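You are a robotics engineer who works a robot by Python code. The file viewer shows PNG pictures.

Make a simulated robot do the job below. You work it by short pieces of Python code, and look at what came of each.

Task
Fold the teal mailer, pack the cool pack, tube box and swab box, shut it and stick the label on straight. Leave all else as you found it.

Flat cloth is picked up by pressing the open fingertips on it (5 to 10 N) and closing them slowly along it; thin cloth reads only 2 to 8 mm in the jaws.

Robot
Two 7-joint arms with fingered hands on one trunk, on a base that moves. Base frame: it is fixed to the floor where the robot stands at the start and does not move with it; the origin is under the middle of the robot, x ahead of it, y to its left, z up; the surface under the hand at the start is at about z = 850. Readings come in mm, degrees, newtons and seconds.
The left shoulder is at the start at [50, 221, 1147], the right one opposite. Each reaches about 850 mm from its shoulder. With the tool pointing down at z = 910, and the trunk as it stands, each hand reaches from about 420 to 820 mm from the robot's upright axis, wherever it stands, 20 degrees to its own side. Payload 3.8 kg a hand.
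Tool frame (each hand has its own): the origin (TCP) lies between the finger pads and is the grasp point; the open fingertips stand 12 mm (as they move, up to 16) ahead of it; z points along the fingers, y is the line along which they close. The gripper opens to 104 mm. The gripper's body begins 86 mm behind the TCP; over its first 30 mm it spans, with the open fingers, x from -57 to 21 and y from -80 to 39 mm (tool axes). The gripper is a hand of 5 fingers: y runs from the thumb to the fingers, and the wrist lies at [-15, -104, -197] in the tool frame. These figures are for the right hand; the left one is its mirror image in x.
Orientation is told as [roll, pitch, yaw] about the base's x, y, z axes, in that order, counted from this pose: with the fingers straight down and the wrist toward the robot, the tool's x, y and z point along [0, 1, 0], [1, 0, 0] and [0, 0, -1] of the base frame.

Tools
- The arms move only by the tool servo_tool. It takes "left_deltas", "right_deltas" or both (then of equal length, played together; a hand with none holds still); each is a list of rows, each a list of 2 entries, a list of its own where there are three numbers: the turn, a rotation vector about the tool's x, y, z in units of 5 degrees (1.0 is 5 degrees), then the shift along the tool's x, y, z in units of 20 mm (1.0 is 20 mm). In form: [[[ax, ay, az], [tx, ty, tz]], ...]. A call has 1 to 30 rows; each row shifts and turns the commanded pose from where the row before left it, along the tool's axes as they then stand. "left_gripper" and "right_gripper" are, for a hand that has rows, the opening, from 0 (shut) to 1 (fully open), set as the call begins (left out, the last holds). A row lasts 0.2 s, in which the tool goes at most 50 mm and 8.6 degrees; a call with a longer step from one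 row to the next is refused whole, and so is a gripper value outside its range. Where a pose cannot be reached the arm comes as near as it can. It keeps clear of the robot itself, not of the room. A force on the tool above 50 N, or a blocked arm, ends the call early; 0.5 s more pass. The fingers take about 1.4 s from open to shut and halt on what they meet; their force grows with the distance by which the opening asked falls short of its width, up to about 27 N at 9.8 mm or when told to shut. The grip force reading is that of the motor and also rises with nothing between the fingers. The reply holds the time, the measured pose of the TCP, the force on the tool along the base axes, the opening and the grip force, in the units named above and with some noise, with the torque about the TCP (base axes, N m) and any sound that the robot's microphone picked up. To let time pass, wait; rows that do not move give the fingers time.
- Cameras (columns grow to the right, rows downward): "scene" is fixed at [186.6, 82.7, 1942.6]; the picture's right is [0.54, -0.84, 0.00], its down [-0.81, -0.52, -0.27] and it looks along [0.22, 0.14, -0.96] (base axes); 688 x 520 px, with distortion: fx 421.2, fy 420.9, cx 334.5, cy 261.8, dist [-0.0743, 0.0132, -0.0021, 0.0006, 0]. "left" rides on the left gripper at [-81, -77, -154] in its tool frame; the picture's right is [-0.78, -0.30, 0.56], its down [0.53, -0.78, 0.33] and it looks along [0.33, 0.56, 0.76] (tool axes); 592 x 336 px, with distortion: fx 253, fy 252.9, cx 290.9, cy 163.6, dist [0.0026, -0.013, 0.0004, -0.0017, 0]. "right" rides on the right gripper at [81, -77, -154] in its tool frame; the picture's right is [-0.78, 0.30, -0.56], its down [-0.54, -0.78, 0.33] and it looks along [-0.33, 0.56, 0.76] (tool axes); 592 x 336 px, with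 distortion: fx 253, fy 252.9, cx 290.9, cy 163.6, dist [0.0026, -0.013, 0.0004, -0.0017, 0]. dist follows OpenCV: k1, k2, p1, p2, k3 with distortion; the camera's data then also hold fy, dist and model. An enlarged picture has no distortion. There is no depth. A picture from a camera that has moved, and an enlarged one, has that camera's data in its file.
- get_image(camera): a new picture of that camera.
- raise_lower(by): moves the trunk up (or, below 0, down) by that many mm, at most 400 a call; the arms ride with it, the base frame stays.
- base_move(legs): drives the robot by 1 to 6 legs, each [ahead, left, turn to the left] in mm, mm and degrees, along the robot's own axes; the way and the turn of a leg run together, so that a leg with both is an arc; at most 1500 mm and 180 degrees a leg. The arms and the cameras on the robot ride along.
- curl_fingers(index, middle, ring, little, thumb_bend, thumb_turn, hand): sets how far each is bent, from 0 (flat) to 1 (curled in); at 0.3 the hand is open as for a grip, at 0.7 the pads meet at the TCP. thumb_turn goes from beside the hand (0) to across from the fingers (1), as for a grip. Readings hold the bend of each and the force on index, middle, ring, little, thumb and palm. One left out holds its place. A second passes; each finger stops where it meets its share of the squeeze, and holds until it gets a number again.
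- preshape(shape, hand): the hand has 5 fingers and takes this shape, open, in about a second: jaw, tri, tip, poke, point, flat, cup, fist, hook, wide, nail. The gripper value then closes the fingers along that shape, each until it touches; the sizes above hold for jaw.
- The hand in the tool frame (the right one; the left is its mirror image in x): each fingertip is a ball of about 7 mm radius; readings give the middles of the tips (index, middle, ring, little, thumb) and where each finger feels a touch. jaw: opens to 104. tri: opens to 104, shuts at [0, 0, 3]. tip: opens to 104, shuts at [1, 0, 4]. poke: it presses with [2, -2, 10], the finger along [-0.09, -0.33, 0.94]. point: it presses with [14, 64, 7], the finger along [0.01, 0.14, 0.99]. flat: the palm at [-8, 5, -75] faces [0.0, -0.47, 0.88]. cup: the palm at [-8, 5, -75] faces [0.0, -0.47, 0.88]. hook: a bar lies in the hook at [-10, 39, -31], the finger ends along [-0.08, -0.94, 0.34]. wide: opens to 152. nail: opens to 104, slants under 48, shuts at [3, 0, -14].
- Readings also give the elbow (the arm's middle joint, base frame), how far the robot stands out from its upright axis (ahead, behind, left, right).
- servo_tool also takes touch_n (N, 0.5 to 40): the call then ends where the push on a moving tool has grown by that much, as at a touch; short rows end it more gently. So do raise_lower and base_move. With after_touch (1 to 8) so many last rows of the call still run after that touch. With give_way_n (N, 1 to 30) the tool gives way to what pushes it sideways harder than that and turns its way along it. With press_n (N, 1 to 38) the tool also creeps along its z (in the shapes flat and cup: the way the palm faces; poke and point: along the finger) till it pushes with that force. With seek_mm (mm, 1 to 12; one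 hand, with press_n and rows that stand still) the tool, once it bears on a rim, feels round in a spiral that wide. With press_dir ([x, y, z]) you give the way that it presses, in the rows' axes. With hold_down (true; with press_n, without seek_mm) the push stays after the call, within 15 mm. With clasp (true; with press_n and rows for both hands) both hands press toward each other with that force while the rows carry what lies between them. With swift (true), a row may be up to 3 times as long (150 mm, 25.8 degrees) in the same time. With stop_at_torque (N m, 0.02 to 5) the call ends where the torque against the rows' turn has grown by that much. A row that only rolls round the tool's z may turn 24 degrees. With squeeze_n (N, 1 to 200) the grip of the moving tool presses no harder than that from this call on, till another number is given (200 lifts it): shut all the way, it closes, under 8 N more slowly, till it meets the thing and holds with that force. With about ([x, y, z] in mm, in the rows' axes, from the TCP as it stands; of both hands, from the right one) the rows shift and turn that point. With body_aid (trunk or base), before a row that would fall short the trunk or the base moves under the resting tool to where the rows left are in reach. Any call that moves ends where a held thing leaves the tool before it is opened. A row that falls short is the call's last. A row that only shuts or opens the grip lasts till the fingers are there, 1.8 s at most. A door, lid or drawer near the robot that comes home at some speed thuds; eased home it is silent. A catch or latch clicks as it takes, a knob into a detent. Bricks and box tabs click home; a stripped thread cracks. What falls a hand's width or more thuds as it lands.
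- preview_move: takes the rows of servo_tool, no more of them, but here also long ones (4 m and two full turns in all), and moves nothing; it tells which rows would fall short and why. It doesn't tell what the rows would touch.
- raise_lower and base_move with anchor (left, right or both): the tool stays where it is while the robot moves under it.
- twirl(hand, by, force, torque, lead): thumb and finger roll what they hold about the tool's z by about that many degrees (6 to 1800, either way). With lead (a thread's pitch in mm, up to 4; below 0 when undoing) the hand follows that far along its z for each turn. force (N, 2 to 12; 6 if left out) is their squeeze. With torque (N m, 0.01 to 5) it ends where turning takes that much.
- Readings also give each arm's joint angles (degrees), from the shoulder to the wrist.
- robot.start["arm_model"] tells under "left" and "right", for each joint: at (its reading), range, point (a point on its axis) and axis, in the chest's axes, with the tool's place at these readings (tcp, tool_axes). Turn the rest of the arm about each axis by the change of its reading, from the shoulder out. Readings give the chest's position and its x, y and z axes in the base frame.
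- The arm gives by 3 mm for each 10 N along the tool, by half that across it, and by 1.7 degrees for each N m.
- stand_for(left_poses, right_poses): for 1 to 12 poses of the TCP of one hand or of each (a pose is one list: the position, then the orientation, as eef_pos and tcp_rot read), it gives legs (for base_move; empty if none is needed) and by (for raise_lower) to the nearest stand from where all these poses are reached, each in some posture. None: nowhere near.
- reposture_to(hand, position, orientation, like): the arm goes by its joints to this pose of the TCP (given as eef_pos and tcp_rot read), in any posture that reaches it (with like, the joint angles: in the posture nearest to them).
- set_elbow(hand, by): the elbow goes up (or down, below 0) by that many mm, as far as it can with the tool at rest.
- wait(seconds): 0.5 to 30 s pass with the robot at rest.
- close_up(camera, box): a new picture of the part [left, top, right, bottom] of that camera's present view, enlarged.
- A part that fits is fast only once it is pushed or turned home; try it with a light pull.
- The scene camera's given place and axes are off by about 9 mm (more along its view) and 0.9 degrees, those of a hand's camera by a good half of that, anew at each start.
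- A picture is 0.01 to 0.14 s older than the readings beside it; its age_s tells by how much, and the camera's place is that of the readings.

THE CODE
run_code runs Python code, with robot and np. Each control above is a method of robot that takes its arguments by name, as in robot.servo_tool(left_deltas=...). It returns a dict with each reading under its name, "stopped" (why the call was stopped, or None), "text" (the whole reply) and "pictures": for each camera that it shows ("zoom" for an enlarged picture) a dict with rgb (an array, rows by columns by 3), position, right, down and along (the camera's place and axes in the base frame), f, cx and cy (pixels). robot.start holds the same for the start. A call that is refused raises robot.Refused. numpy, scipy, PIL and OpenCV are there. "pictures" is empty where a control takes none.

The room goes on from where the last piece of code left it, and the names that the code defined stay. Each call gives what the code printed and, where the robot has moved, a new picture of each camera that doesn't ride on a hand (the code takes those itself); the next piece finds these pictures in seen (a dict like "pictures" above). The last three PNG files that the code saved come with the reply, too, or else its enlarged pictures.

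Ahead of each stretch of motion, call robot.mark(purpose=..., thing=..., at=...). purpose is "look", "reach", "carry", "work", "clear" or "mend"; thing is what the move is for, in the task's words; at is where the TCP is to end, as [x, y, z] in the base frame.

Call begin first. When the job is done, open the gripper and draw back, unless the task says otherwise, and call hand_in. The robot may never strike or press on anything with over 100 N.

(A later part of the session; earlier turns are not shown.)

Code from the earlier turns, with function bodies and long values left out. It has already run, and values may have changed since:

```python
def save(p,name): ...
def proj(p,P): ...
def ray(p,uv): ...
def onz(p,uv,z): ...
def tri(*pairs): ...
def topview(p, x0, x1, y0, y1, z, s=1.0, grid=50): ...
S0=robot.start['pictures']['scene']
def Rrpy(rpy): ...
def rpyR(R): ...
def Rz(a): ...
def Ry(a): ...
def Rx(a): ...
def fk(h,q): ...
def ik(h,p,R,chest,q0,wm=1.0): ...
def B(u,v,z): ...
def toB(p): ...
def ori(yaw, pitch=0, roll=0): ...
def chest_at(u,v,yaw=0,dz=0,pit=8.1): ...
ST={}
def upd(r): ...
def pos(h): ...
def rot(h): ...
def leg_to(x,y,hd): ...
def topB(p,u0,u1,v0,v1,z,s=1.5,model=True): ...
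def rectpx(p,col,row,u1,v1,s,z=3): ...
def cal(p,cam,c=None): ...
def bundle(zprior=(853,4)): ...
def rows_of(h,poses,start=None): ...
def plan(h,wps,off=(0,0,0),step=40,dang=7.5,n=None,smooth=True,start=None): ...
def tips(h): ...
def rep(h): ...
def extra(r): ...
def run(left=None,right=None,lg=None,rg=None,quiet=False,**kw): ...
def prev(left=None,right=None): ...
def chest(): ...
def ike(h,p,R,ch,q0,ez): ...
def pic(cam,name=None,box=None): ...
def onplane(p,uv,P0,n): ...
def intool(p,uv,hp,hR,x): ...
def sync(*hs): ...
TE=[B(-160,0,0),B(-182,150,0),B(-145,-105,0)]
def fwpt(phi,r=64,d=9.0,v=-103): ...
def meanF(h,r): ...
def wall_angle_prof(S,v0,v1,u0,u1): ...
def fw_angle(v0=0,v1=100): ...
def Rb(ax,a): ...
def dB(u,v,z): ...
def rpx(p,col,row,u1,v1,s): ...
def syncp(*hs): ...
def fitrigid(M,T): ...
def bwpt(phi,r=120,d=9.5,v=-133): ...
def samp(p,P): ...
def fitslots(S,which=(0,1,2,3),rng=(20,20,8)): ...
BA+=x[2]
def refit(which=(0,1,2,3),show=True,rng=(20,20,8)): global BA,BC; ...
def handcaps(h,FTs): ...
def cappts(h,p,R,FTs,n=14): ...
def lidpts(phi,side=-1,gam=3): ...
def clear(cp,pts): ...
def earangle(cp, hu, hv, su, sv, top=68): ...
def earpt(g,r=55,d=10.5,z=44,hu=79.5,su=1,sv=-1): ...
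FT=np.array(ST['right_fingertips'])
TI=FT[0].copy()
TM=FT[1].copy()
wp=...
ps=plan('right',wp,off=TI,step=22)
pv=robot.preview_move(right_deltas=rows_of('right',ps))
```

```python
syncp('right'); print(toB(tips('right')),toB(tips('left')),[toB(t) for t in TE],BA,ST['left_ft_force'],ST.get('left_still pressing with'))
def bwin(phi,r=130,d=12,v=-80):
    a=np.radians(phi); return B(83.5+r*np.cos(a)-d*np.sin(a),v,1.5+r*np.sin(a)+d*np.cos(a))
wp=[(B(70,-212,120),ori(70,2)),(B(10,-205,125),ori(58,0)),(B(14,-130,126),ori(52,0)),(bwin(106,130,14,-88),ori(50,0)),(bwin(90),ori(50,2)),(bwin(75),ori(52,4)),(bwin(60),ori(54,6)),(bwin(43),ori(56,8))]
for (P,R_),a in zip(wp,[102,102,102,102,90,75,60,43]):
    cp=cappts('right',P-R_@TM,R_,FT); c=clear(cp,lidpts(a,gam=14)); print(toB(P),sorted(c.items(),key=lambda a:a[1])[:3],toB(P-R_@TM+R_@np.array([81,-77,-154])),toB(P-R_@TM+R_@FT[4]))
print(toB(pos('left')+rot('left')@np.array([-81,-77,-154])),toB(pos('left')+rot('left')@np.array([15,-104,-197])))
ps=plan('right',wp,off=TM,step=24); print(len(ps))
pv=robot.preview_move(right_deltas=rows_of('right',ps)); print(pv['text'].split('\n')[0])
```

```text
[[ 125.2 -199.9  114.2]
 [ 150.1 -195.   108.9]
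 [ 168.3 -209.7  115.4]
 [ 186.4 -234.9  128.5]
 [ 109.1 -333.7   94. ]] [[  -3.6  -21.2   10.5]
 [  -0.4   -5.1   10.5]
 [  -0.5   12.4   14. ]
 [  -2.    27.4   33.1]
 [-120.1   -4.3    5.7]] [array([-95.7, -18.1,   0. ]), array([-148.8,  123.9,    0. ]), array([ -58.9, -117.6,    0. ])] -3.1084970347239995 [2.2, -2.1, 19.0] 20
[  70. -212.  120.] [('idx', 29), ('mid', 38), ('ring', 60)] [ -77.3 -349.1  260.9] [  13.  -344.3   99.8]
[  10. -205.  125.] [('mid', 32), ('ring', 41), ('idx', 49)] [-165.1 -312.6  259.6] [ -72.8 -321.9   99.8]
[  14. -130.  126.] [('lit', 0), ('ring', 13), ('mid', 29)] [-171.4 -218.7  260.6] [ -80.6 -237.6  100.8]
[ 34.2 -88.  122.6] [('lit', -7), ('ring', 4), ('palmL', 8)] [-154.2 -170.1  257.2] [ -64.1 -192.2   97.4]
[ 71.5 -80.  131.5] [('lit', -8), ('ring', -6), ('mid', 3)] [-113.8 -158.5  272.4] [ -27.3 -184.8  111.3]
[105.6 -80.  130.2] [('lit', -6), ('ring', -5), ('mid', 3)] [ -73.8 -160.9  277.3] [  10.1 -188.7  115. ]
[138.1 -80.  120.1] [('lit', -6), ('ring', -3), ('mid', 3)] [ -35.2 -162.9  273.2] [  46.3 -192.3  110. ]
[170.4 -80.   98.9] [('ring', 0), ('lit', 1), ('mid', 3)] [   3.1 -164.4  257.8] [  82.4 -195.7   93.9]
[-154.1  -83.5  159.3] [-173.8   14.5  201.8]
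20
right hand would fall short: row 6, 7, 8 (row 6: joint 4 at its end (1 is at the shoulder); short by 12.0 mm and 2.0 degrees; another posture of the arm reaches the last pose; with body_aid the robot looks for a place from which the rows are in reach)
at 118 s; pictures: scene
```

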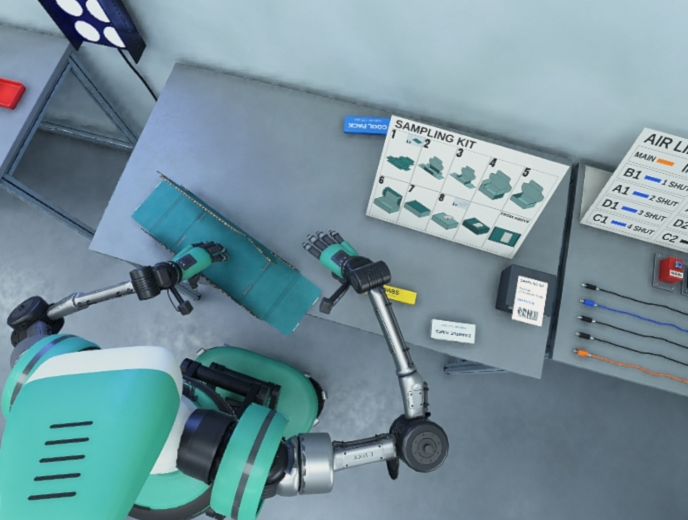

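```python
x0,y0,h0=ST['robot x, y, heading']; print(toB([x0,y0,850]),h0-BA)
tg=B(-492,-135,0); lg=leg_to(tg[0],tg[1],BA+10); print(tg,lg)
robot.mark(purpose='mend',thing='back wall of the mailer',at=[float(x) for x in pos('right')])
r=upd(robot.base_move(legs=[lg],anchor='both')); rep('left'); rep('right'); extra(r); print(r['stopped'],r['robot x, y, heading'],r.get('left_still pressing with'),toB(tips('left'))[1])
S=refit()
```

```text
[-403.5 -238.3    0. ] 18.008497034724
[-205.6  416.1  850. ] [-60.96303147058519, 121.75522961691983, -8.008497034724]
left t 121.8 tcpB [-62.9 -11.   10.8] err [-0.2 -2.6  4.5] rot [ 0.3 -3.  -8.7] F(B) [ 6.1  0.2 20.4] w 97.7 ff [0.0, 19.9, 0.0, 0.0, 0.0, 0.1] q [ 36.  32. -46. 127.  18. -88.  42.]
right t 121.8 tcpB [ 114.4 -299.    97.3] err [-0.8 -1.1  0.1] rot [-0.2  4.1 73.7] F(B) [-0.4  0.2 -0.4] w 121.3 ff [0.1, 0.0, 0.0, 0.1, 0.0, 0.1] q [ 76.  53. -56.  80.  97. -80. -46.]
None [-206.4, 414.2, 6.9] 20 [-3.3 -5.  10.3]
refit [-0.5  0.1  0.1] -43.7
at 122 s; pictures: scene, a.png
```

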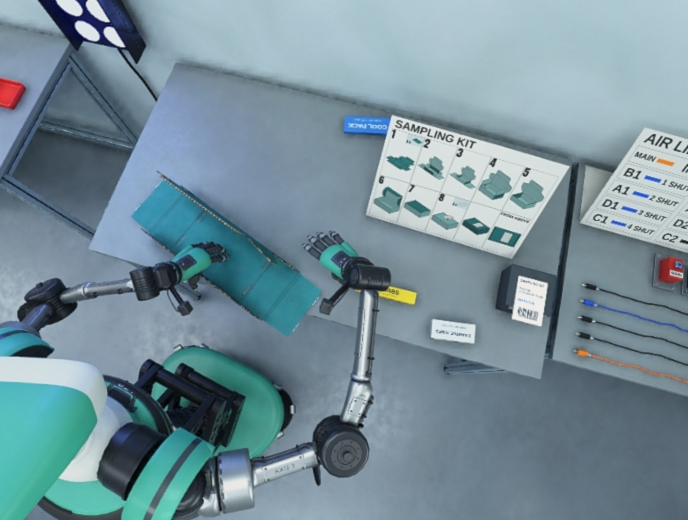

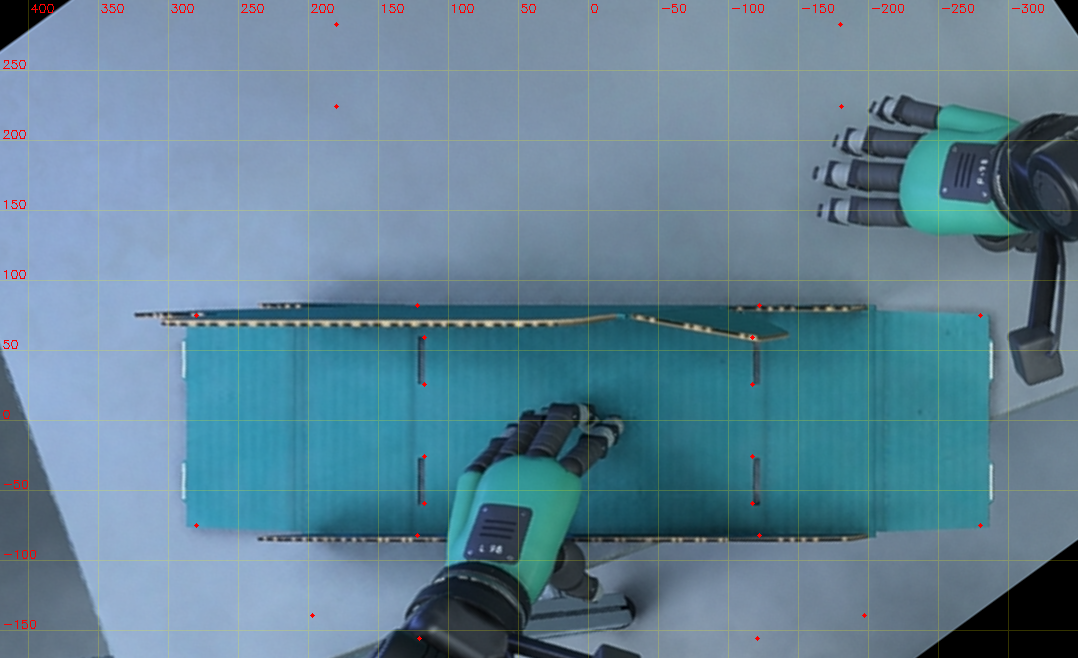

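```python
syncp('right')
wp=[(B(70,-212,120),ori(68,2)),(B(12,-205,125),ori(54,0)),(B(12,-130,126),ori(46,0)),(bwin(106,130,14,-84),ori(42,0)),(bwin(90,v=-78),ori(42,2)),(bwin(75,v=-78),ori(44,4)),(bwin(60,v=-78),ori(46,6)),(bwin(44,v=-78),ori(48,8))]
ps=plan('right',wp,off=TM,step=24); print(len(ps))
pv=robot.preview_move(right_deltas=rows_of('right',ps)); print(pv['text'].split('\n')[0])
if 'every row' in pv['text']:
    robot.mark(purpose='mend',thing='back wall of the mailer',at=[float(x) for x in ps[-1][0]])
    r=run(right=ps[:-4]); print(r.get('right_touch'),meanF('right',r),toB(tips('right')))
    Z=pic('right','r.png')
```

```text
20
every row is in reach
right t 126.3 tcpB [   0.7 -143.6  115.8] err [ 1.2 -0.  -1.1] rot [-0.2  2.9 40. ] F(B) [-0.7  0.5  0. ] w 121.3 ff [0.0, 0.0, 0.3, 0.1, 0.1, 0.0] q [ 73.  49. -58. 119.  64. -78.  30.]
  >> right joints allow a turn about the tool's z of: [160.0, -190.0]
[None, None, [-36.8, 105.0, -23.3], None, None] [-0.7  0.5  0. ] [[  63.3  -68.1  134.9]
 [  86.7  -77.8  129.8]
 [  93.6 -100.2  136.1]
 [  94.4 -131.4  148.8]
 [ -24.3 -170.   111.8]]
at 126 s; pictures: scene, r.png
```

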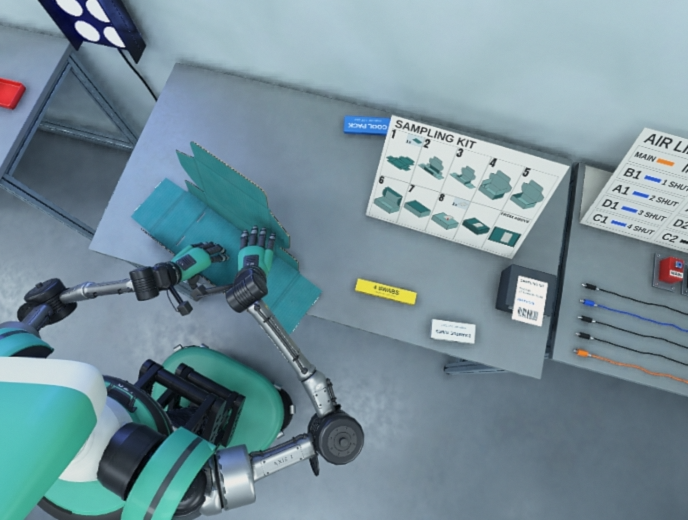

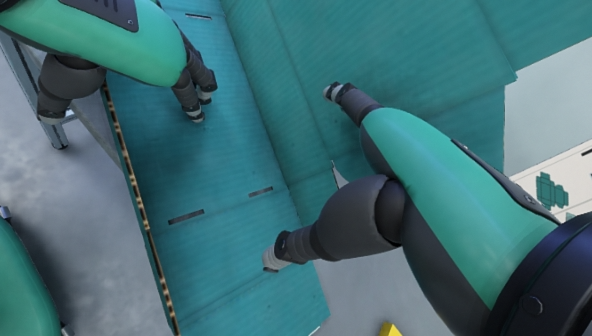

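```python
r=run(right=ps[-4:]+[ps[-1]]*2); print(r.get('right_touch'),meanF('right',r),toB(tips('right'))[[1,2]])
def lid_angle():
    c=proj(cal(S0,'scene'),B(100,20,250)); S=pic('scene',None,[max(c[0]-80,0),max(c[1]-70,0),c[0]+80,c[1]+70]); best=[]
    for ph in np.arange(30,125,0.25):
        a=np.radians(ph); P=np.array([B(83.5+305*np.cos(a),v,1.5+305*np.sin(a)) for v in np.arange(-80,80,2)])
        c_=samp(S,P); best.append(((c_[:,0]-c_[:,2]).mean(),ph))
    return max(best)
print(lid_angle())
wp=[(bwin(60,v=-78),ori(46,6)),(bwin(75,v=-80),ori(46,4)),(bwin(92,v=-90),ori(50,2))]
ps=plan('right',wp,off=TM,step=24)
r=run(right=ps+[ps[-1]]); print(r.get('right_touch'),meanF('right',r)); print(lid_angle())
S=refit()
```

```text
right t 127.9 tcpB [  87.2 -151.6   94.7] err [-0.9  0.1 -1.4] rot [-0.2  7.9 45.1] F(B) [-0.1 -0.3 -0.8] w 121.3 ff [0.2, 0.0, 0.4, 0.0, 0.0, 0.1] q [ 77.  40. -61.  93.  70. -77.   9.]
  >> right joints allow a turn about the tool's z of: [150.0, -90.0]
[None, None, [-36.4, 104.1, -23.5], None, None] [0.4 0.1 0.2] [[167.6 -77.7  99.2]
 [176.8 -99.  106.4]]
(np.float64(-25.7125), np.float64(42.25))
right t 129.5 tcpB [ -10.  -165.9  114.6] err [ 0.2 -0.2 -0.7] rot [-0.2  1.8 46.9] F(B) [ 1.2  1.4 -0.1] w 121.3 ff [0.0, 0.0, 0.1, 0.0, 0.0, 0.0] q [ 72.  55. -57. 121.  70. -74.  21.]
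  >> right joints allow a turn about the tool's z of: [150.0, -180.0]
None [ 1.2  1.4 -0.1]
(np.float64(-17.05), np.float64(48.5))
refit [-0.9  0.2 -0.3] -25.8
at 129 s; pictures: scene, a.png
```

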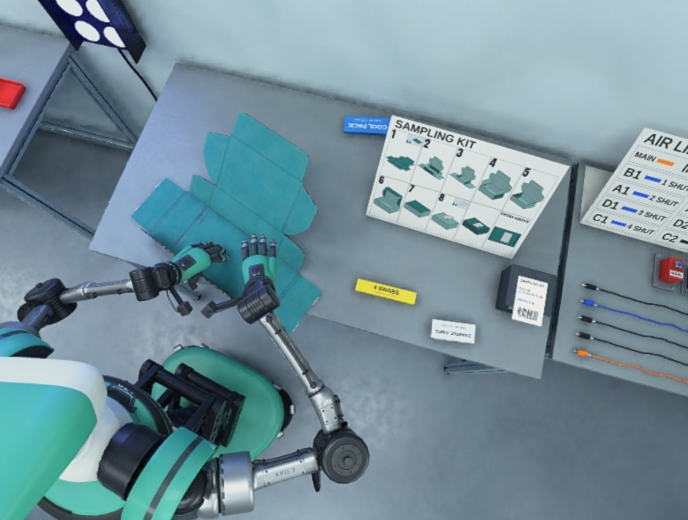

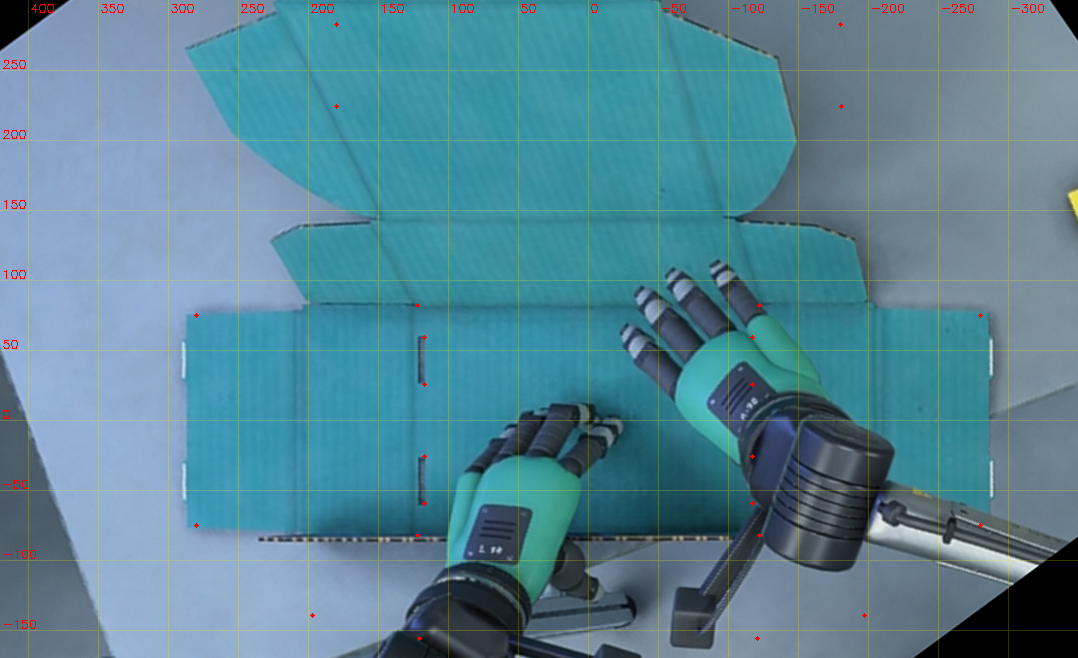

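```python
syncp('right')
wp=[(B(70,-160,125),ori(62,-2)),(B(120,-205,100),ori(74,-8)),(B(165,-200,68),ori(80,-10)),(bwpt(41,104,12,-150),ori(82,-11)),(bwpt(47,104,11,-116),ori(84,-11)),(bwpt(62,106,11,-110),ori(89,-10)),(bwpt(76,106,10,-106),ori(94,-9)),(bwpt(90,106,10,-104),ori(96,-8)),(bwpt(103,104,10,-103),ori(96,-7)),(bwpt(117,102,10,-102),ori(94,-6))]
for (P,R_),a in zip(wp,[48,48,48,48,48,62,76,90,103,117]):
    cp=cappts('right',P-R_@TI,R_,FT); c=clear(cp,lidpts(a,gam=5)); print(toB(P),sorted(c.items(),key=lambda a:a[1])[:3],'lowest',min((round(float((Q[:,2]-r_).min())),nm) for nm,Q,r_ in cp),toB(P-R_@TI+R_@FT[3]))
ps=plan('right',wp,off=TI,step=22); print(len(ps))
pv=robot.preview_move(right_deltas=rows_of('right',ps)); print(pv['text'].split('\n')[0])
print(toB(onz(cal(S0,'scene'),(366,215),850)),toB(onz(cal(S0,'scene'),(514,259),850)))
```

```text
[  70. -160.  125.] [('ring', 54), ('lit', 59), ('mid', 60)] lowest (82, 'th') [ 117.8 -209.6  136.3]
[ 120. -205.  100.] [('mid', 24), ('ring', 30), ('idx', 44)] lowest (43, 'th') [ 176.8 -244.6  109. ]
[ 165. -200.   68.] [('idx', 31), ('mid', 36), ('ring', 50)] lowest (7, 'th') [ 225.6 -233.7   76.2]
[ 169.9 -150.    60.7] [('idx', 12), ('mid', 18), ('palmI', 30)] lowest (-2, 'th') [ 231.6 -181.7   68.5]
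[ 162.5 -116.    70.1] [('idx', -9), ('mid', -6), ('palmI', 1)] lowest (7, 'th') [ 225.2 -145.5   77.9]
[ 143.  -110.    89.9] [('palmI', -12), ('idx', -8), ('mid', 2)] lowest (29, 'th') [ 208.1 -133.8   98.1]
[ 118.8 -106.   101.9] [('palmI', -2), ('idx', 1), ('mid', 18)] lowest (43, 'th') [ 185.8 -123.9  110.5]
[  93.5 -104.   107.5] [('idx', 1), ('palmI', 10), ('mid', 21)] lowest (51, 'th') [ 161.  -119.4  116.5]
[  69.8 -103.   105.1] [('idx', 1), ('mid', 19), ('palmI', 19)] lowest (51, 'th') [ 137.3 -118.2  114.4]
[  46.1 -102.    96.9] [('idx', 1), ('mid', 17), ('palmI', 26)] lowest (45, 'th') [ 113.  -119.4  106.7]
22
every row is in reach
[ 326.  -254.4    0. ] [ 463.4 -659.9    0. ]
at 129 s; pictures: scene
```

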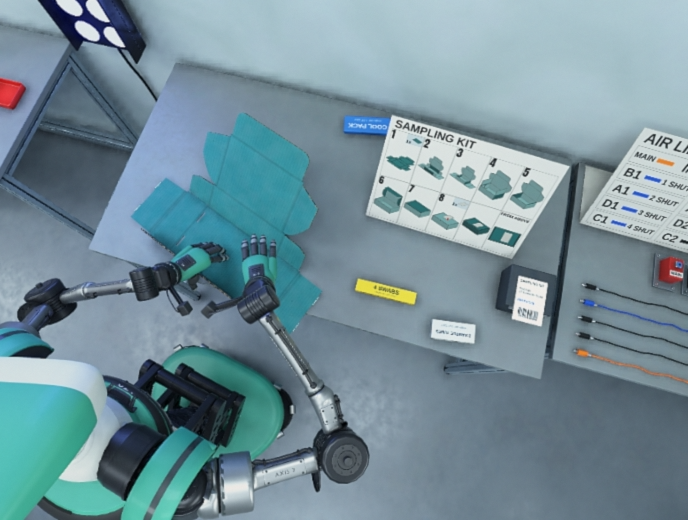

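```python
wp=[(B(70,-160,125),ori(62,-1)),(B(122,-207,104),ori(74,-3)),(B(172,-202,76),ori(80,-4)),(bwpt(42,116,12,-152),ori(82,-4)),(bwpt(50,114,11,-120),ori(86,-5)),(bwpt(63,110,11,-112),ori(91,-7)),(bwpt(76,106,10,-106),ori(95,-8)),(bwpt(90,106,10,-104),ori(96,-8)),(bwpt(103,104,10,-103),ori(96,-7)),(bwpt(118,102,10,-102),ori(94,-6))]
print([min(round(float((Q[:,2]-r_).min())) for nm,Q,r_ in cappts('right',P-R_@TI,R_,FT)) for P,R_ in wp])
ps=plan('right',wp,off=TI,step=22); print(len(ps))
pv=robot.preview_move(right_deltas=rows_of('right',ps)); print(pv['text'].split('\n')[0])
if 'every row' in pv['text']:
    robot.mark(purpose='mend',thing='back wall of the mailer',at=[float(x) for x in ps[-1][0]])
    r=run(right=ps+[ps[-1]]); print(r.get('right_touch'),meanF('right',r),toB(tips('right'))[0]); print(lid_angle())
    Z=pic('right','r.png')
```

```text
[84, 59, 28, 23, 32, 40, 45, 51, 51, 44]
22
every row is in reach
right t 134.4 tcpB [  61.2 -193.1   62.2] err [-0.2  0.8  0.5] rot [-0.2 -6.  90.4] F(B) [ 1.5 -1.6  0.6] w 120.9 ff [1.7, 0.0, 0.0, 0.1, 0.0, 0.1] q [ 66.  47. -52.  87. 102. -75. -54.]
  >> right joints allow a turn about the tool's z of: [210.0, -120.0]
[[14.9, 96.0, -22.3], None, None, None, None] [ 1.5 -1.6  0.6] [  43.9 -101.7   97.1]
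(np.float64(11.0375), np.float64(117.75))
at 134 s; pictures: scene, r.png
```

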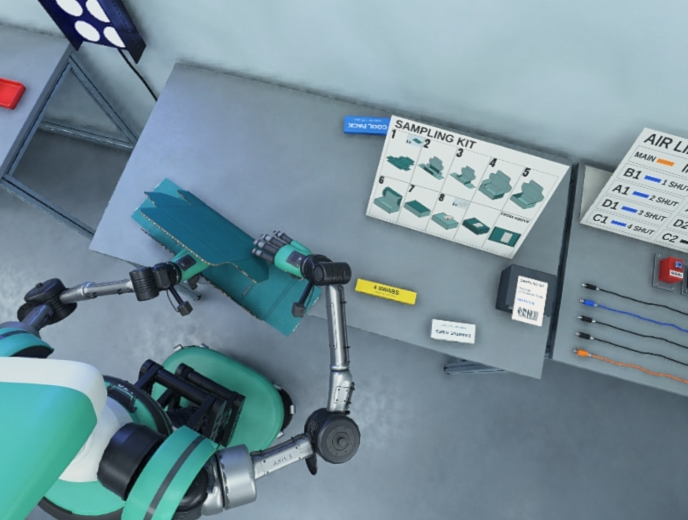

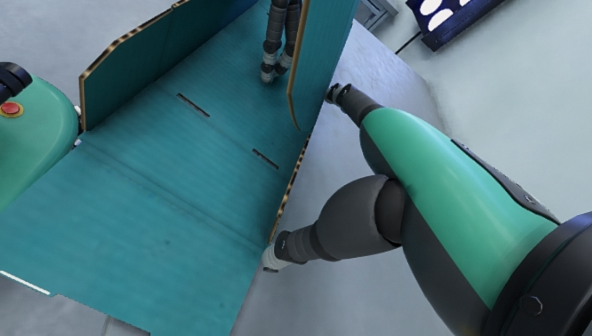

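```python
syncp('right')
wp=[(bwpt(100,104,10,-104),ori(96,-6)),(bwpt(84,104,10,-108),ori(97,-3)),(bwpt(70,100,12,-124),ori(98,3,-4)),(B(122,-168,60),ori(98,12,-10)),(B(106,-186,22),ori(97,18,-15),16)]
print([min((round(float((Q[:,2]-r_).min())),nm) for nm,Q,r_ in cappts('right',P-R_@TI,R_,FT)) for P,R_ in wp])
print([min(clear(cappts('right',P-R_@TI,R_,FT),lidpts(76)).items(),key=lambda a:a[1]) for P,R_ in wp])
ps=plan('right',wp,off=TI,step=22); print(len(ps))
pv=robot.preview_move(right_deltas=rows_of('right',ps)); print(pv['text'].split('\n')[0])
if 'every row' in pv['text']:
    robot.mark(purpose='reach',thing='back right ear of the mailer',at=[float(x) for x in ps[-1][0]])
    r=run(right=ps); print(r.get('right_touch'),meanF('right',r),toB(tips('right'))); print(lid_angle())
    Z=pic('right','r.png'); S=refit()
```

```text
Traceback (most recent call last):
  File "code78", line 4, in <module>
    print([min((round(float((Q[:,2]-r_).min())),nm) for nm,Q,r_ in cappts('right',P-R_@TI,R_,FT)) for P,R_ in wp])
                                                                                                      ^^^^
ValueError: too many values to unpack (expected 2)
at 134 s; pictures: none, as the robot has not moved
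```

```python
def lowest(h,wp,off,FTs): return [min((round(float((Q[:,2]-r_).min())),nm) for nm,Q,r_ in cappts(h,w[0]-w[1]@off,w[1],FTs)) for w in wp]
def ok(left=None,right=None):
    a={}; n=max(len(left or []),len(right or []))
    for h,ps in (('left',left),('right',right)):
        if ps: a[h+'_deltas']=rows_of(h,list(ps)+[ps[-1]]*(n-len(ps)))
    t=robot.preview_move(**a)['text']; print(n,'rows:',[l for l in t.split('\n') if 'fingertips at' not in l]); return t.startswith('every row')
print(lowest('right',wp,TI,FT))
print([min(clear(cappts('right',w[0]-w[1]@TI,w[1],FT),lidpts(76)).items(),key=lambda a:a[1]) for w in wp])
ps=plan('right',wp,off=TI,step=22)
if ok(right=ps):
    robot.mark(purpose='reach',thing='back right ear of the mailer',at=[float(x) for x in ps[-1][0]])
    r=run(right=ps); print(r.get('right_touch'),meanF('right',r),toB(tips('right'))); print(lid_angle())
    Z=pic('right','r.png'); S=refit()
```

```text
[(54, 'th'), (59, 'th'), (61, 'th'), (49, 'mid'), (11, 'mid')]
[('ring', -9), ('palmI', -12), ('palmI', 5), ('idx', 28), ('mid', 48)]
10 rows: ['every row is in reach']
right t 136.8 tcpB [ 134.6 -283.5   31.8] err [ 0.2 -2.4  0.2] rot [-15.2  18.2  93.6] F(B) [ 0.6 -1.   0.7] w 120.9 ff [0.8, 0.0, 0.0, 0.0, 0.1, 0.1] q [ 73.  48. -62.  82.  83. -76. -66.]
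  >> right joints allow a turn about the tool's z of: [160.0, -120.0]
[[12.9, 73.2, -58.4], None, None, None, None] [ 0.6 -1.   0.7] [[ 104.8 -188.9   21.2]
 [ 126.7 -175.3   18.8]
 [ 146.2 -179.6   32.6]
 [ 167.4 -192.    55.7]
 [ 142.4 -318.5   38.3]]
(np.float64(15.8), np.float64(69.0))
refit [ 0.3 -0.2  0.1] -48.8
at 137 s; pictures: scene, r.png, a.png
```

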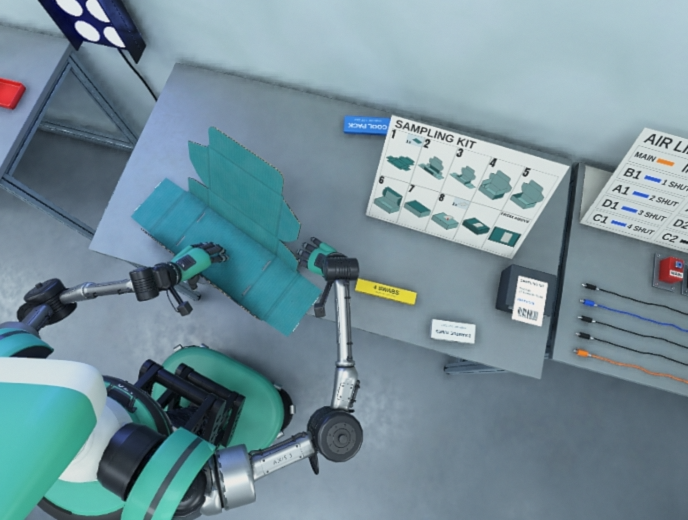

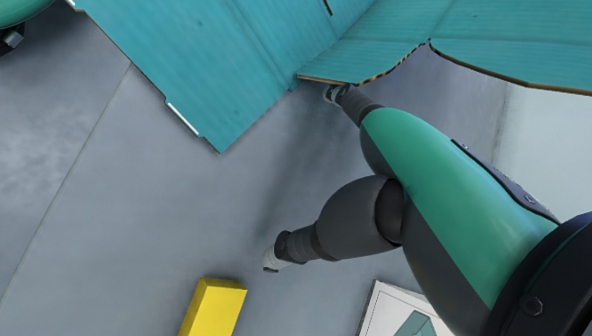

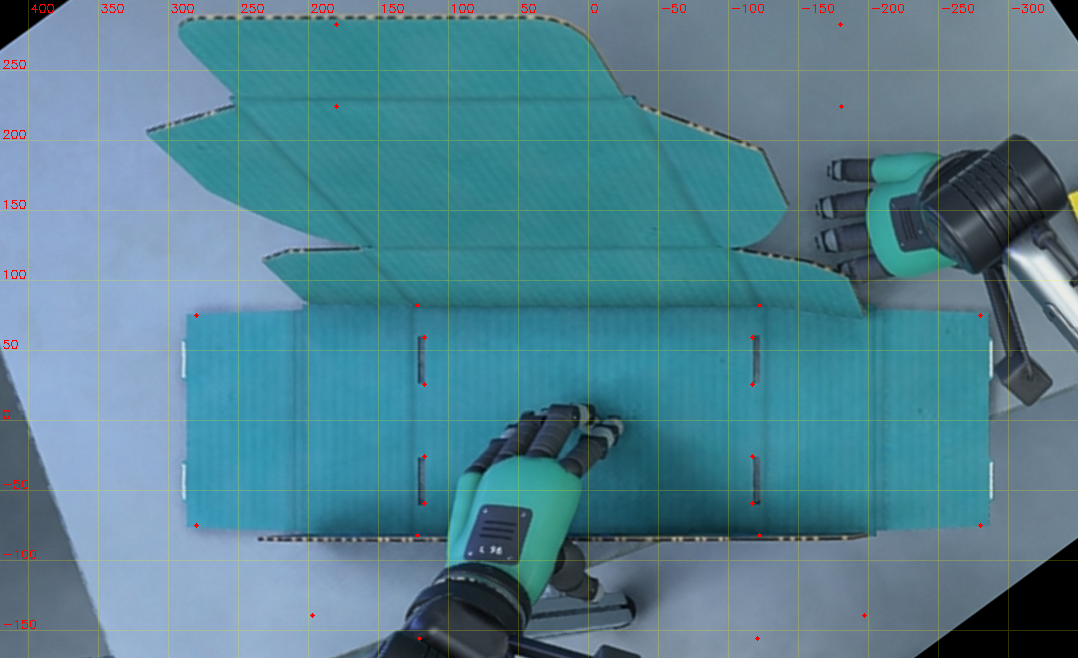

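```python
syncp('right')
wp=[(B(118,-180,48),ori(97,12,-10)),(B(132,-150,82),ori(95,2,-4)),(bwpt(70,104,11,-116),ori(94,-6)),(bwpt(88,104,10,-106),ori(96,-7)),(bwpt(103,104,10,-103),ori(96,-7)),(bwpt(120,102,10,-102),ori(94,-6))]
ps=plan('right',wp,off=TI,step=22)
if ok(right=ps):
    robot.mark(purpose='work',thing='back wall of the mailer',at=[float(x) for x in ps[-1][0]])
    r=run(right=ps+[ps[-1]]); print(r.get('right_touch'),meanF('right',r),toB(tips('right'))[0]); print(lid_angle())
    for i in range(3):
        r=upd(robot.wait(seconds=1.0)); print(r['time'],meanF('right',r),r['right_finger forces'][0])
```

```text
10 rows: ['every row is in reach']
right t 139.4 tcpB [  59.  -192.5   61.2] err [0.9 1.5 1. ] rot [-0.1 -5.7 90.5] F(B) [ 1.1 -0.4 -0.4] w 120.3 ff [1.9, 0.0, 0.1, 0.0, 0.0, 0.1] q [ 66.  47. -52.  88. 102. -74. -54.]
  >> right joints allow a turn about the tool's z of: [210.0, -120.0]
[[15.3, 95.5, -22.0], None, None, None, None] [ 1.1 -0.4 -0.4] [ 42.6 -99.8  95. ]
(np.float64(5.4125), np.float64(118.75))
141.0 [ 2.  -0.3  0.1] 1.8
142.0 [ 1.9 -0.   0.1] 1.7
143.0 [ 1.7 -0.3 -0.2] 1.6
at 143 s; pictures: scene, 248_zoom.png
```

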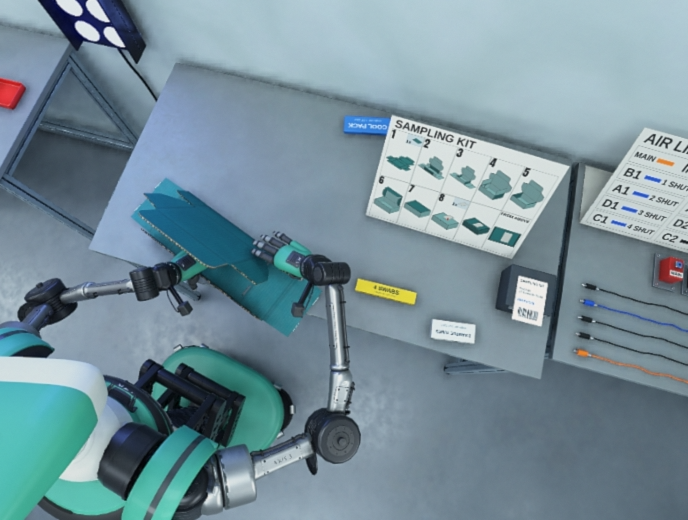

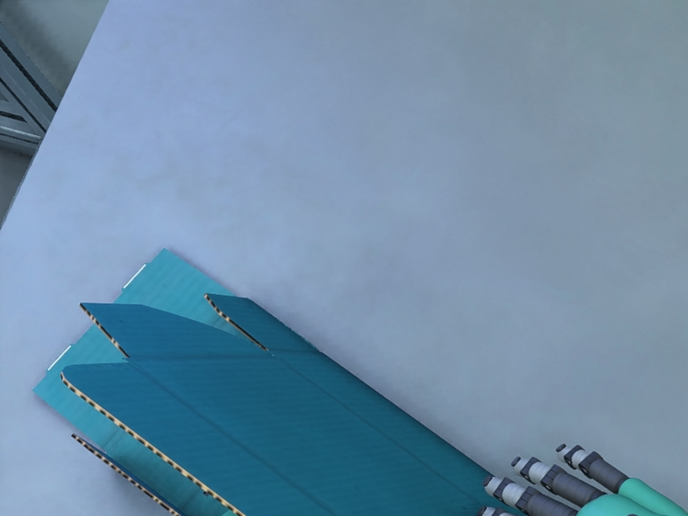

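```python
ps=plan('right',[(bwpt(127,102,10,-102),ori(93,-5))],off=TI,step=7)
r=run(right=ps+[ps[-1]]*2,quiet=True); print(r['right_finger forces'][0],lid_angle())
r=upd(robot.wait(seconds=2.0)); print(r['time'],meanF('right',r),r['right_finger forces'][0])
ps=plan('right',[(bwpt(112,103,10,-103),ori(95,-6)),(bwpt(96,104,10,-104),ori(96,-6))],off=TI,step=20)
r=run(right=ps+[ps[-1]]*2,quiet=True); print(r['right_finger forces'][0],meanF('right',r),lid_angle())
```

```text
1.8 (np.float64(-35.1375), np.float64(36.0))
145.9 [ 2.  -0.5  0.3] 1.7
0.3 [ 0.5 -0.  -0.1] (np.float64(25.4375), np.float64(95.75))
at 147 s; pictures: scene, 254_zoom.png, 257_zoom.png
```

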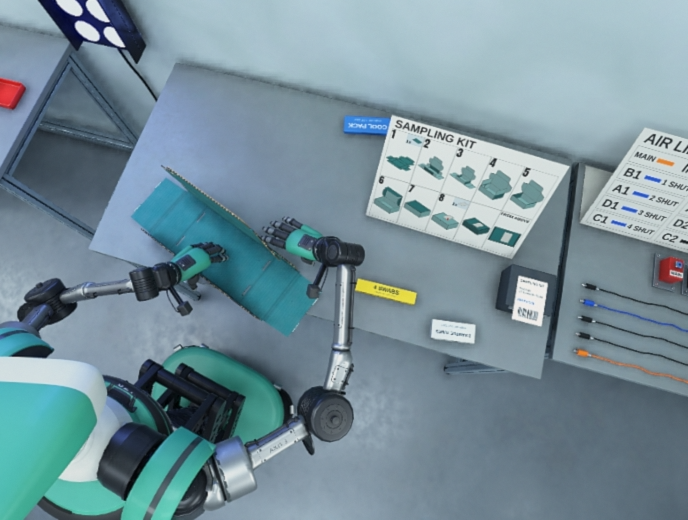

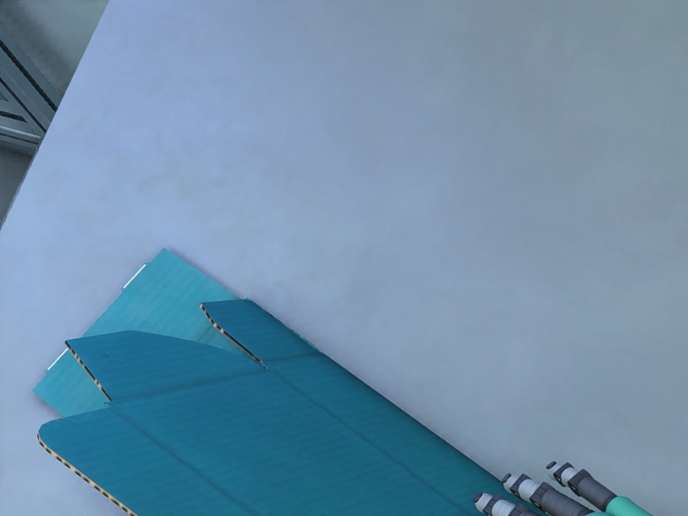

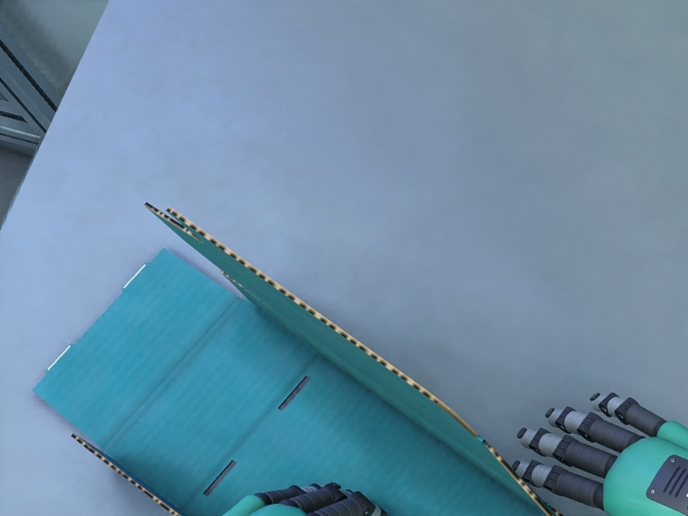

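```python
syncp('right')
wp=[(bwpt(82,102,11,-112),ori(98,-2)),(B(112,-160,70),ori(100,8,-7)),(B(102,-186,24),ori(102,18,-13),18),(earpt(0,64,12,19,84),ori(102,18,-13),10)]
ps=plan('right',wp,off=TI,step=24)
if ok(right=ps):
    robot.mark(purpose='reach',thing='back right ear of the mailer',at=[float(x) for x in ps[-1][0]])
    r=run(right=ps); print(r.get('right_touch'),toB(tips('right'))); print(lid_angle())
    syncp('right')
    wp=[(earpt(15,63,10.5,19,84),ori(101,18,-13)),(earpt(30,63,10.5,19,84),ori(98,17,-12)),(earpt(45,63,10.5,21,84),ori(94,16,-10))]
    ps=plan('right',wp,off=TI,step=11)
    robot.mark(purpose='work',thing='back right ear of the mailer',at=[float(x) for x in earpt(115,66,10.5,40,84)-ori(54,6)@TI])
    r=run(right=ps,touch_n=6); print(r.get('right_touch'),toB(tips('right'))[0]); print(lid_angle())
    Z=pic('right','r.png'); S=refit()
```

```text
8 rows: ['every row is in reach']
right t 149.2 tcpB [ 129.3 -279.4   27.8] err [-2.5  0.2 -0.2] rot [-13.  18.  99.] F(B) [-0.1  0.6  0.2] w 121.2 ff [0.1, 0.1, 0.0, 0.0, 0.1, 0.1] q [ 74.  47. -63.  79.  85. -78. -71.]
  >> right joints allow a turn about the tool's z of: [160.0, -110.0]
None [[  91.2 -187.1   19.2]
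 [ 112.3 -172.2   15. ]
 [ 132.6 -175.    28. ]
 [ 155.5 -185.5   50.4]
 [ 140.2 -313.7   34. ]]
(np.float64(26.5), np.float64(95.5))
right t 152.4 tcpB [  68.7 -274.9   24.9] err [ 0.3 -2.7 -0.9] rot [-10.3  16.5  90.6] F(B) [ 1.4 -0.5  0.5] w 120.2 ff [1.3, 0.1, 0.0, 0.1, 0.0, 0.0] q [ 69.  55. -61.  96.  84. -76. -53.]
  >> right joints allow a turn about the tool's z of: [190.0, -140.0]
[[15.2, 103.1, -21.2], None, None, None, None] [  47.3 -178.9   18.5]
(np.float64(31.225), np.float64(93.75))
refit [0.1 0.  0. ] -44.7
at 152 s; pictures: scene, r.png, a.png
```

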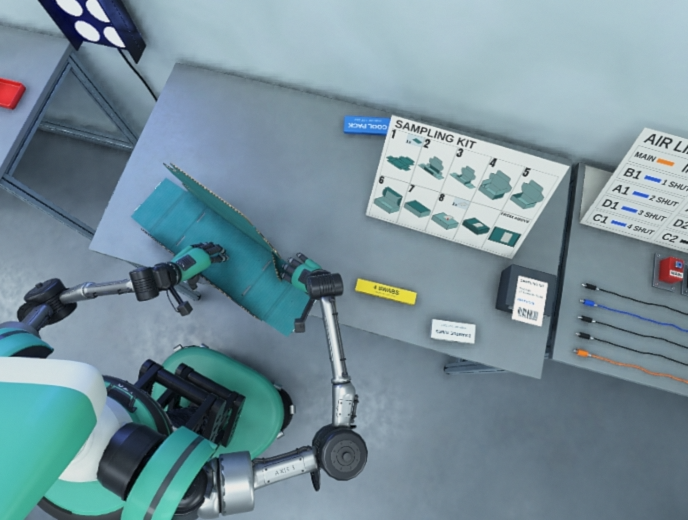

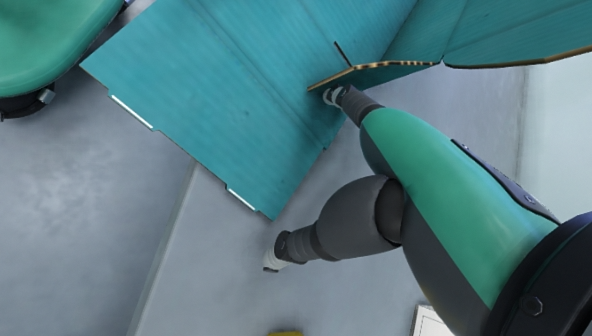

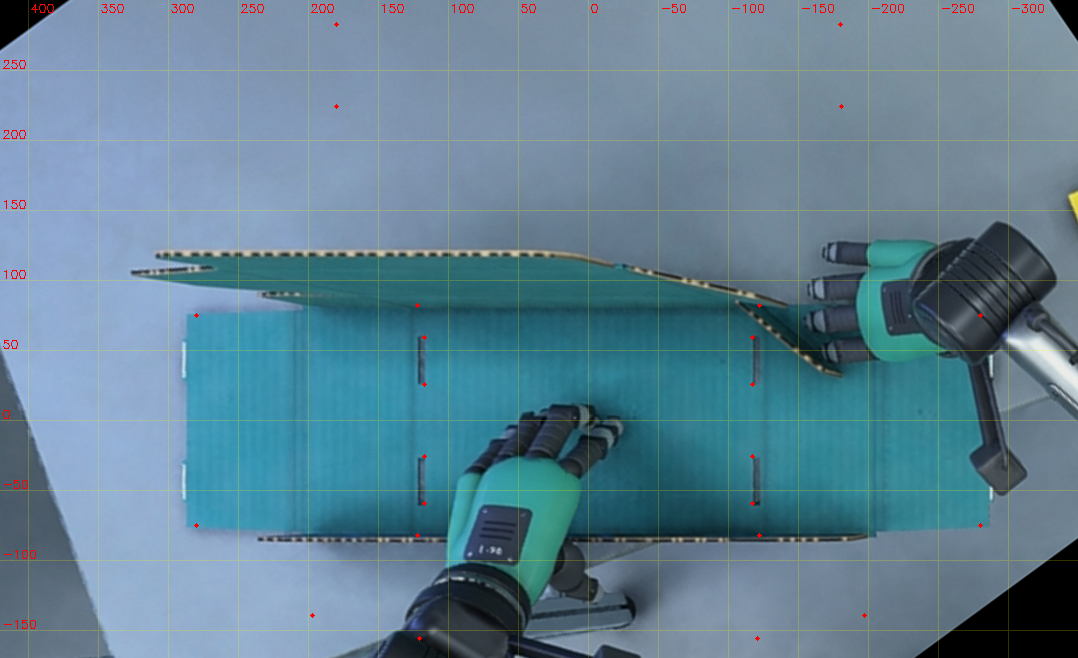

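```python
syncp('right')
wp=[(earpt(62,64,10.5,26,83),ori(84,11,-7)),(earpt(80,65,10.5,32,83),ori(73,6,-3)),(earpt(97,66,10.5,38,82.5),ori(63,3,0)),(earpt(110,67,10.5,40,82.5),ori(56,3,0)),(earpt(121,68,10.5,40,82.5),ori(52,3,0))]
for P,R_ in wp:
    cp=cappts('right',P-R_@TI,R_,FT); c=clear(cp,lidpts(93,gam=12))
    print(toB(P),earangle(cp,82.5,-123,1,-1),min(c.items(),key=lambda a:a[1]),toB(P-R_@TI+R_@FT[4]))
print(lowest('right',wp,TI,FT))
ps=plan('right',wp,off=TI,step=15); ok(right=ps)
```

```text
[  31.4 -162.3   26. ] (61, 'idx', 64) ('mid', 36) [  33.5 -298.3   23. ]
[  20.8 -144.6   32. ] (79, 'idx', 65) ('ring', 33) [  -4.8 -277.3   16.2]
[  15.7 -125.4   38. ] (100, 'mid', 43) ('ring', 28) [ -33.5 -250.    14.5]
[  15.9 -110.    40. ] (116, 'mid', 44) ('ring', 24) [ -48.1 -227.7   16.5]
[ 18.8 -97.   40. ] (131, 'mid', 46) ('ring', 20) [ -53.3 -209.9   16.5]
[(14, 'mid'), (8, 'th'), (6, 'th'), (8, 'th'), (8, 'th')]
10 rows: ['every row is in reach']
at 152 s; pictures: scene
```

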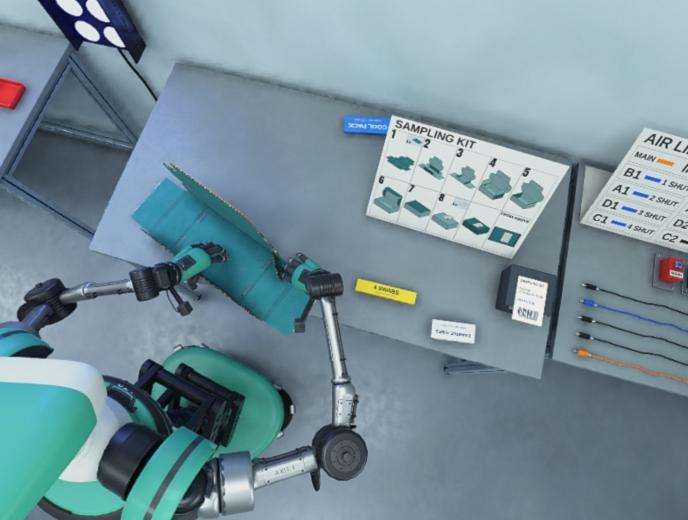

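```python
wp=[(earpt(62,64,10.5,27,83),ori(84,13,-7)),(earpt(80,65,10.5,34,83),ori(73,9,-3)),(earpt(97,66,10.5,40,82.5),ori(63,7,0)),(earpt(110,67,10.5,42,82.5),ori(56,7,0)),(earpt(119,68,10.5,42,82.5),ori(53,7,0))]
print([earangle(cappts('right',P-R_@TI,R_,FT),82.5,-123,1,-1) for P,R_ in wp],lowest('right',wp,TI,FT))
ps=plan('right',wp,off=TI,step=15)
r=run(right=ps+[ps[-1]]*3); print(r.get('right_touch'),toB(tips('right'))[:2],meanF('right',r))
S=pic('scene','b.png',[215,220,325,315])
syncp('right')
wp=[(earpt(100,66,10.5,43,82.5),ori(58,7,0)),(earpt(80,66,10.5,48,82.5),ori(62,6,0)),(B(12,-165,70),ori(62,4))]
ps=plan('right',wp,off=TI,step=20)
r=run(right=ps); print(r.get('right_touch'),toB(tips('right')),lid_angle())
Z=pic('right','r.png'); S=refit()
```

```text
[(61, 'idx', 64), (79, 'idx', 65), (100, 'mid', 44), (116, 'mid', 44), (128, 'mid', 46)] [(14, 'mid'), (17, 'th'), (18, 'th'), (20, 'th'), (20, 'th')]
right t 155.0 tcpB [ -30.6 -182.3   28.5] err [ 2.3  1.8 -0.7] rot [-0.2  6.9 49.5] F(B) [-1.2 -1.   0.5] w 121.0 ff [0.1, 1.2, 0.0, 0.0, 0.0, 0.0] q [ 64.  58. -63. 122.  65. -68.  18.]
  >> right joints allow a turn about the tool's z of: [160.0, -190.0]
[None, [-9.1, 112.2, -16.5], None, None, None] [[  19.6  -96.8   42.3]
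 [  42.5 -104.7   34.7]] [-0.5 -0.9 -0.1]
right t 156.4 tcpB [ -25.3 -257.2   51.1] err [-0.8 -1.2 -1. ] rot [-0.4  4.  58.7] F(B) [-0.3 -0.6 -0.2] w 121.0 ff [0.0, 0.0, 0.0, 0.1, 0.0, 0.0] q [ 61.  73. -57. 123.  84. -60.  -7.]
  >> right joints allow a turn about the tool's z of: [160.0, -180.0]
None [[  10.2 -165.5   69.9]
 [  35.3 -167.5   62.5]
 [  48.8 -185.8   69.6]
 [  59.6 -214.8   82.9]
 [ -40.5 -290.2   47.8]] (np.float64(30.5875), np.float64(86.75))
refit [-0.5 -0.  -0. ] -33.7
at 156 s; pictures: scene, b.png, r.png, a.png
```

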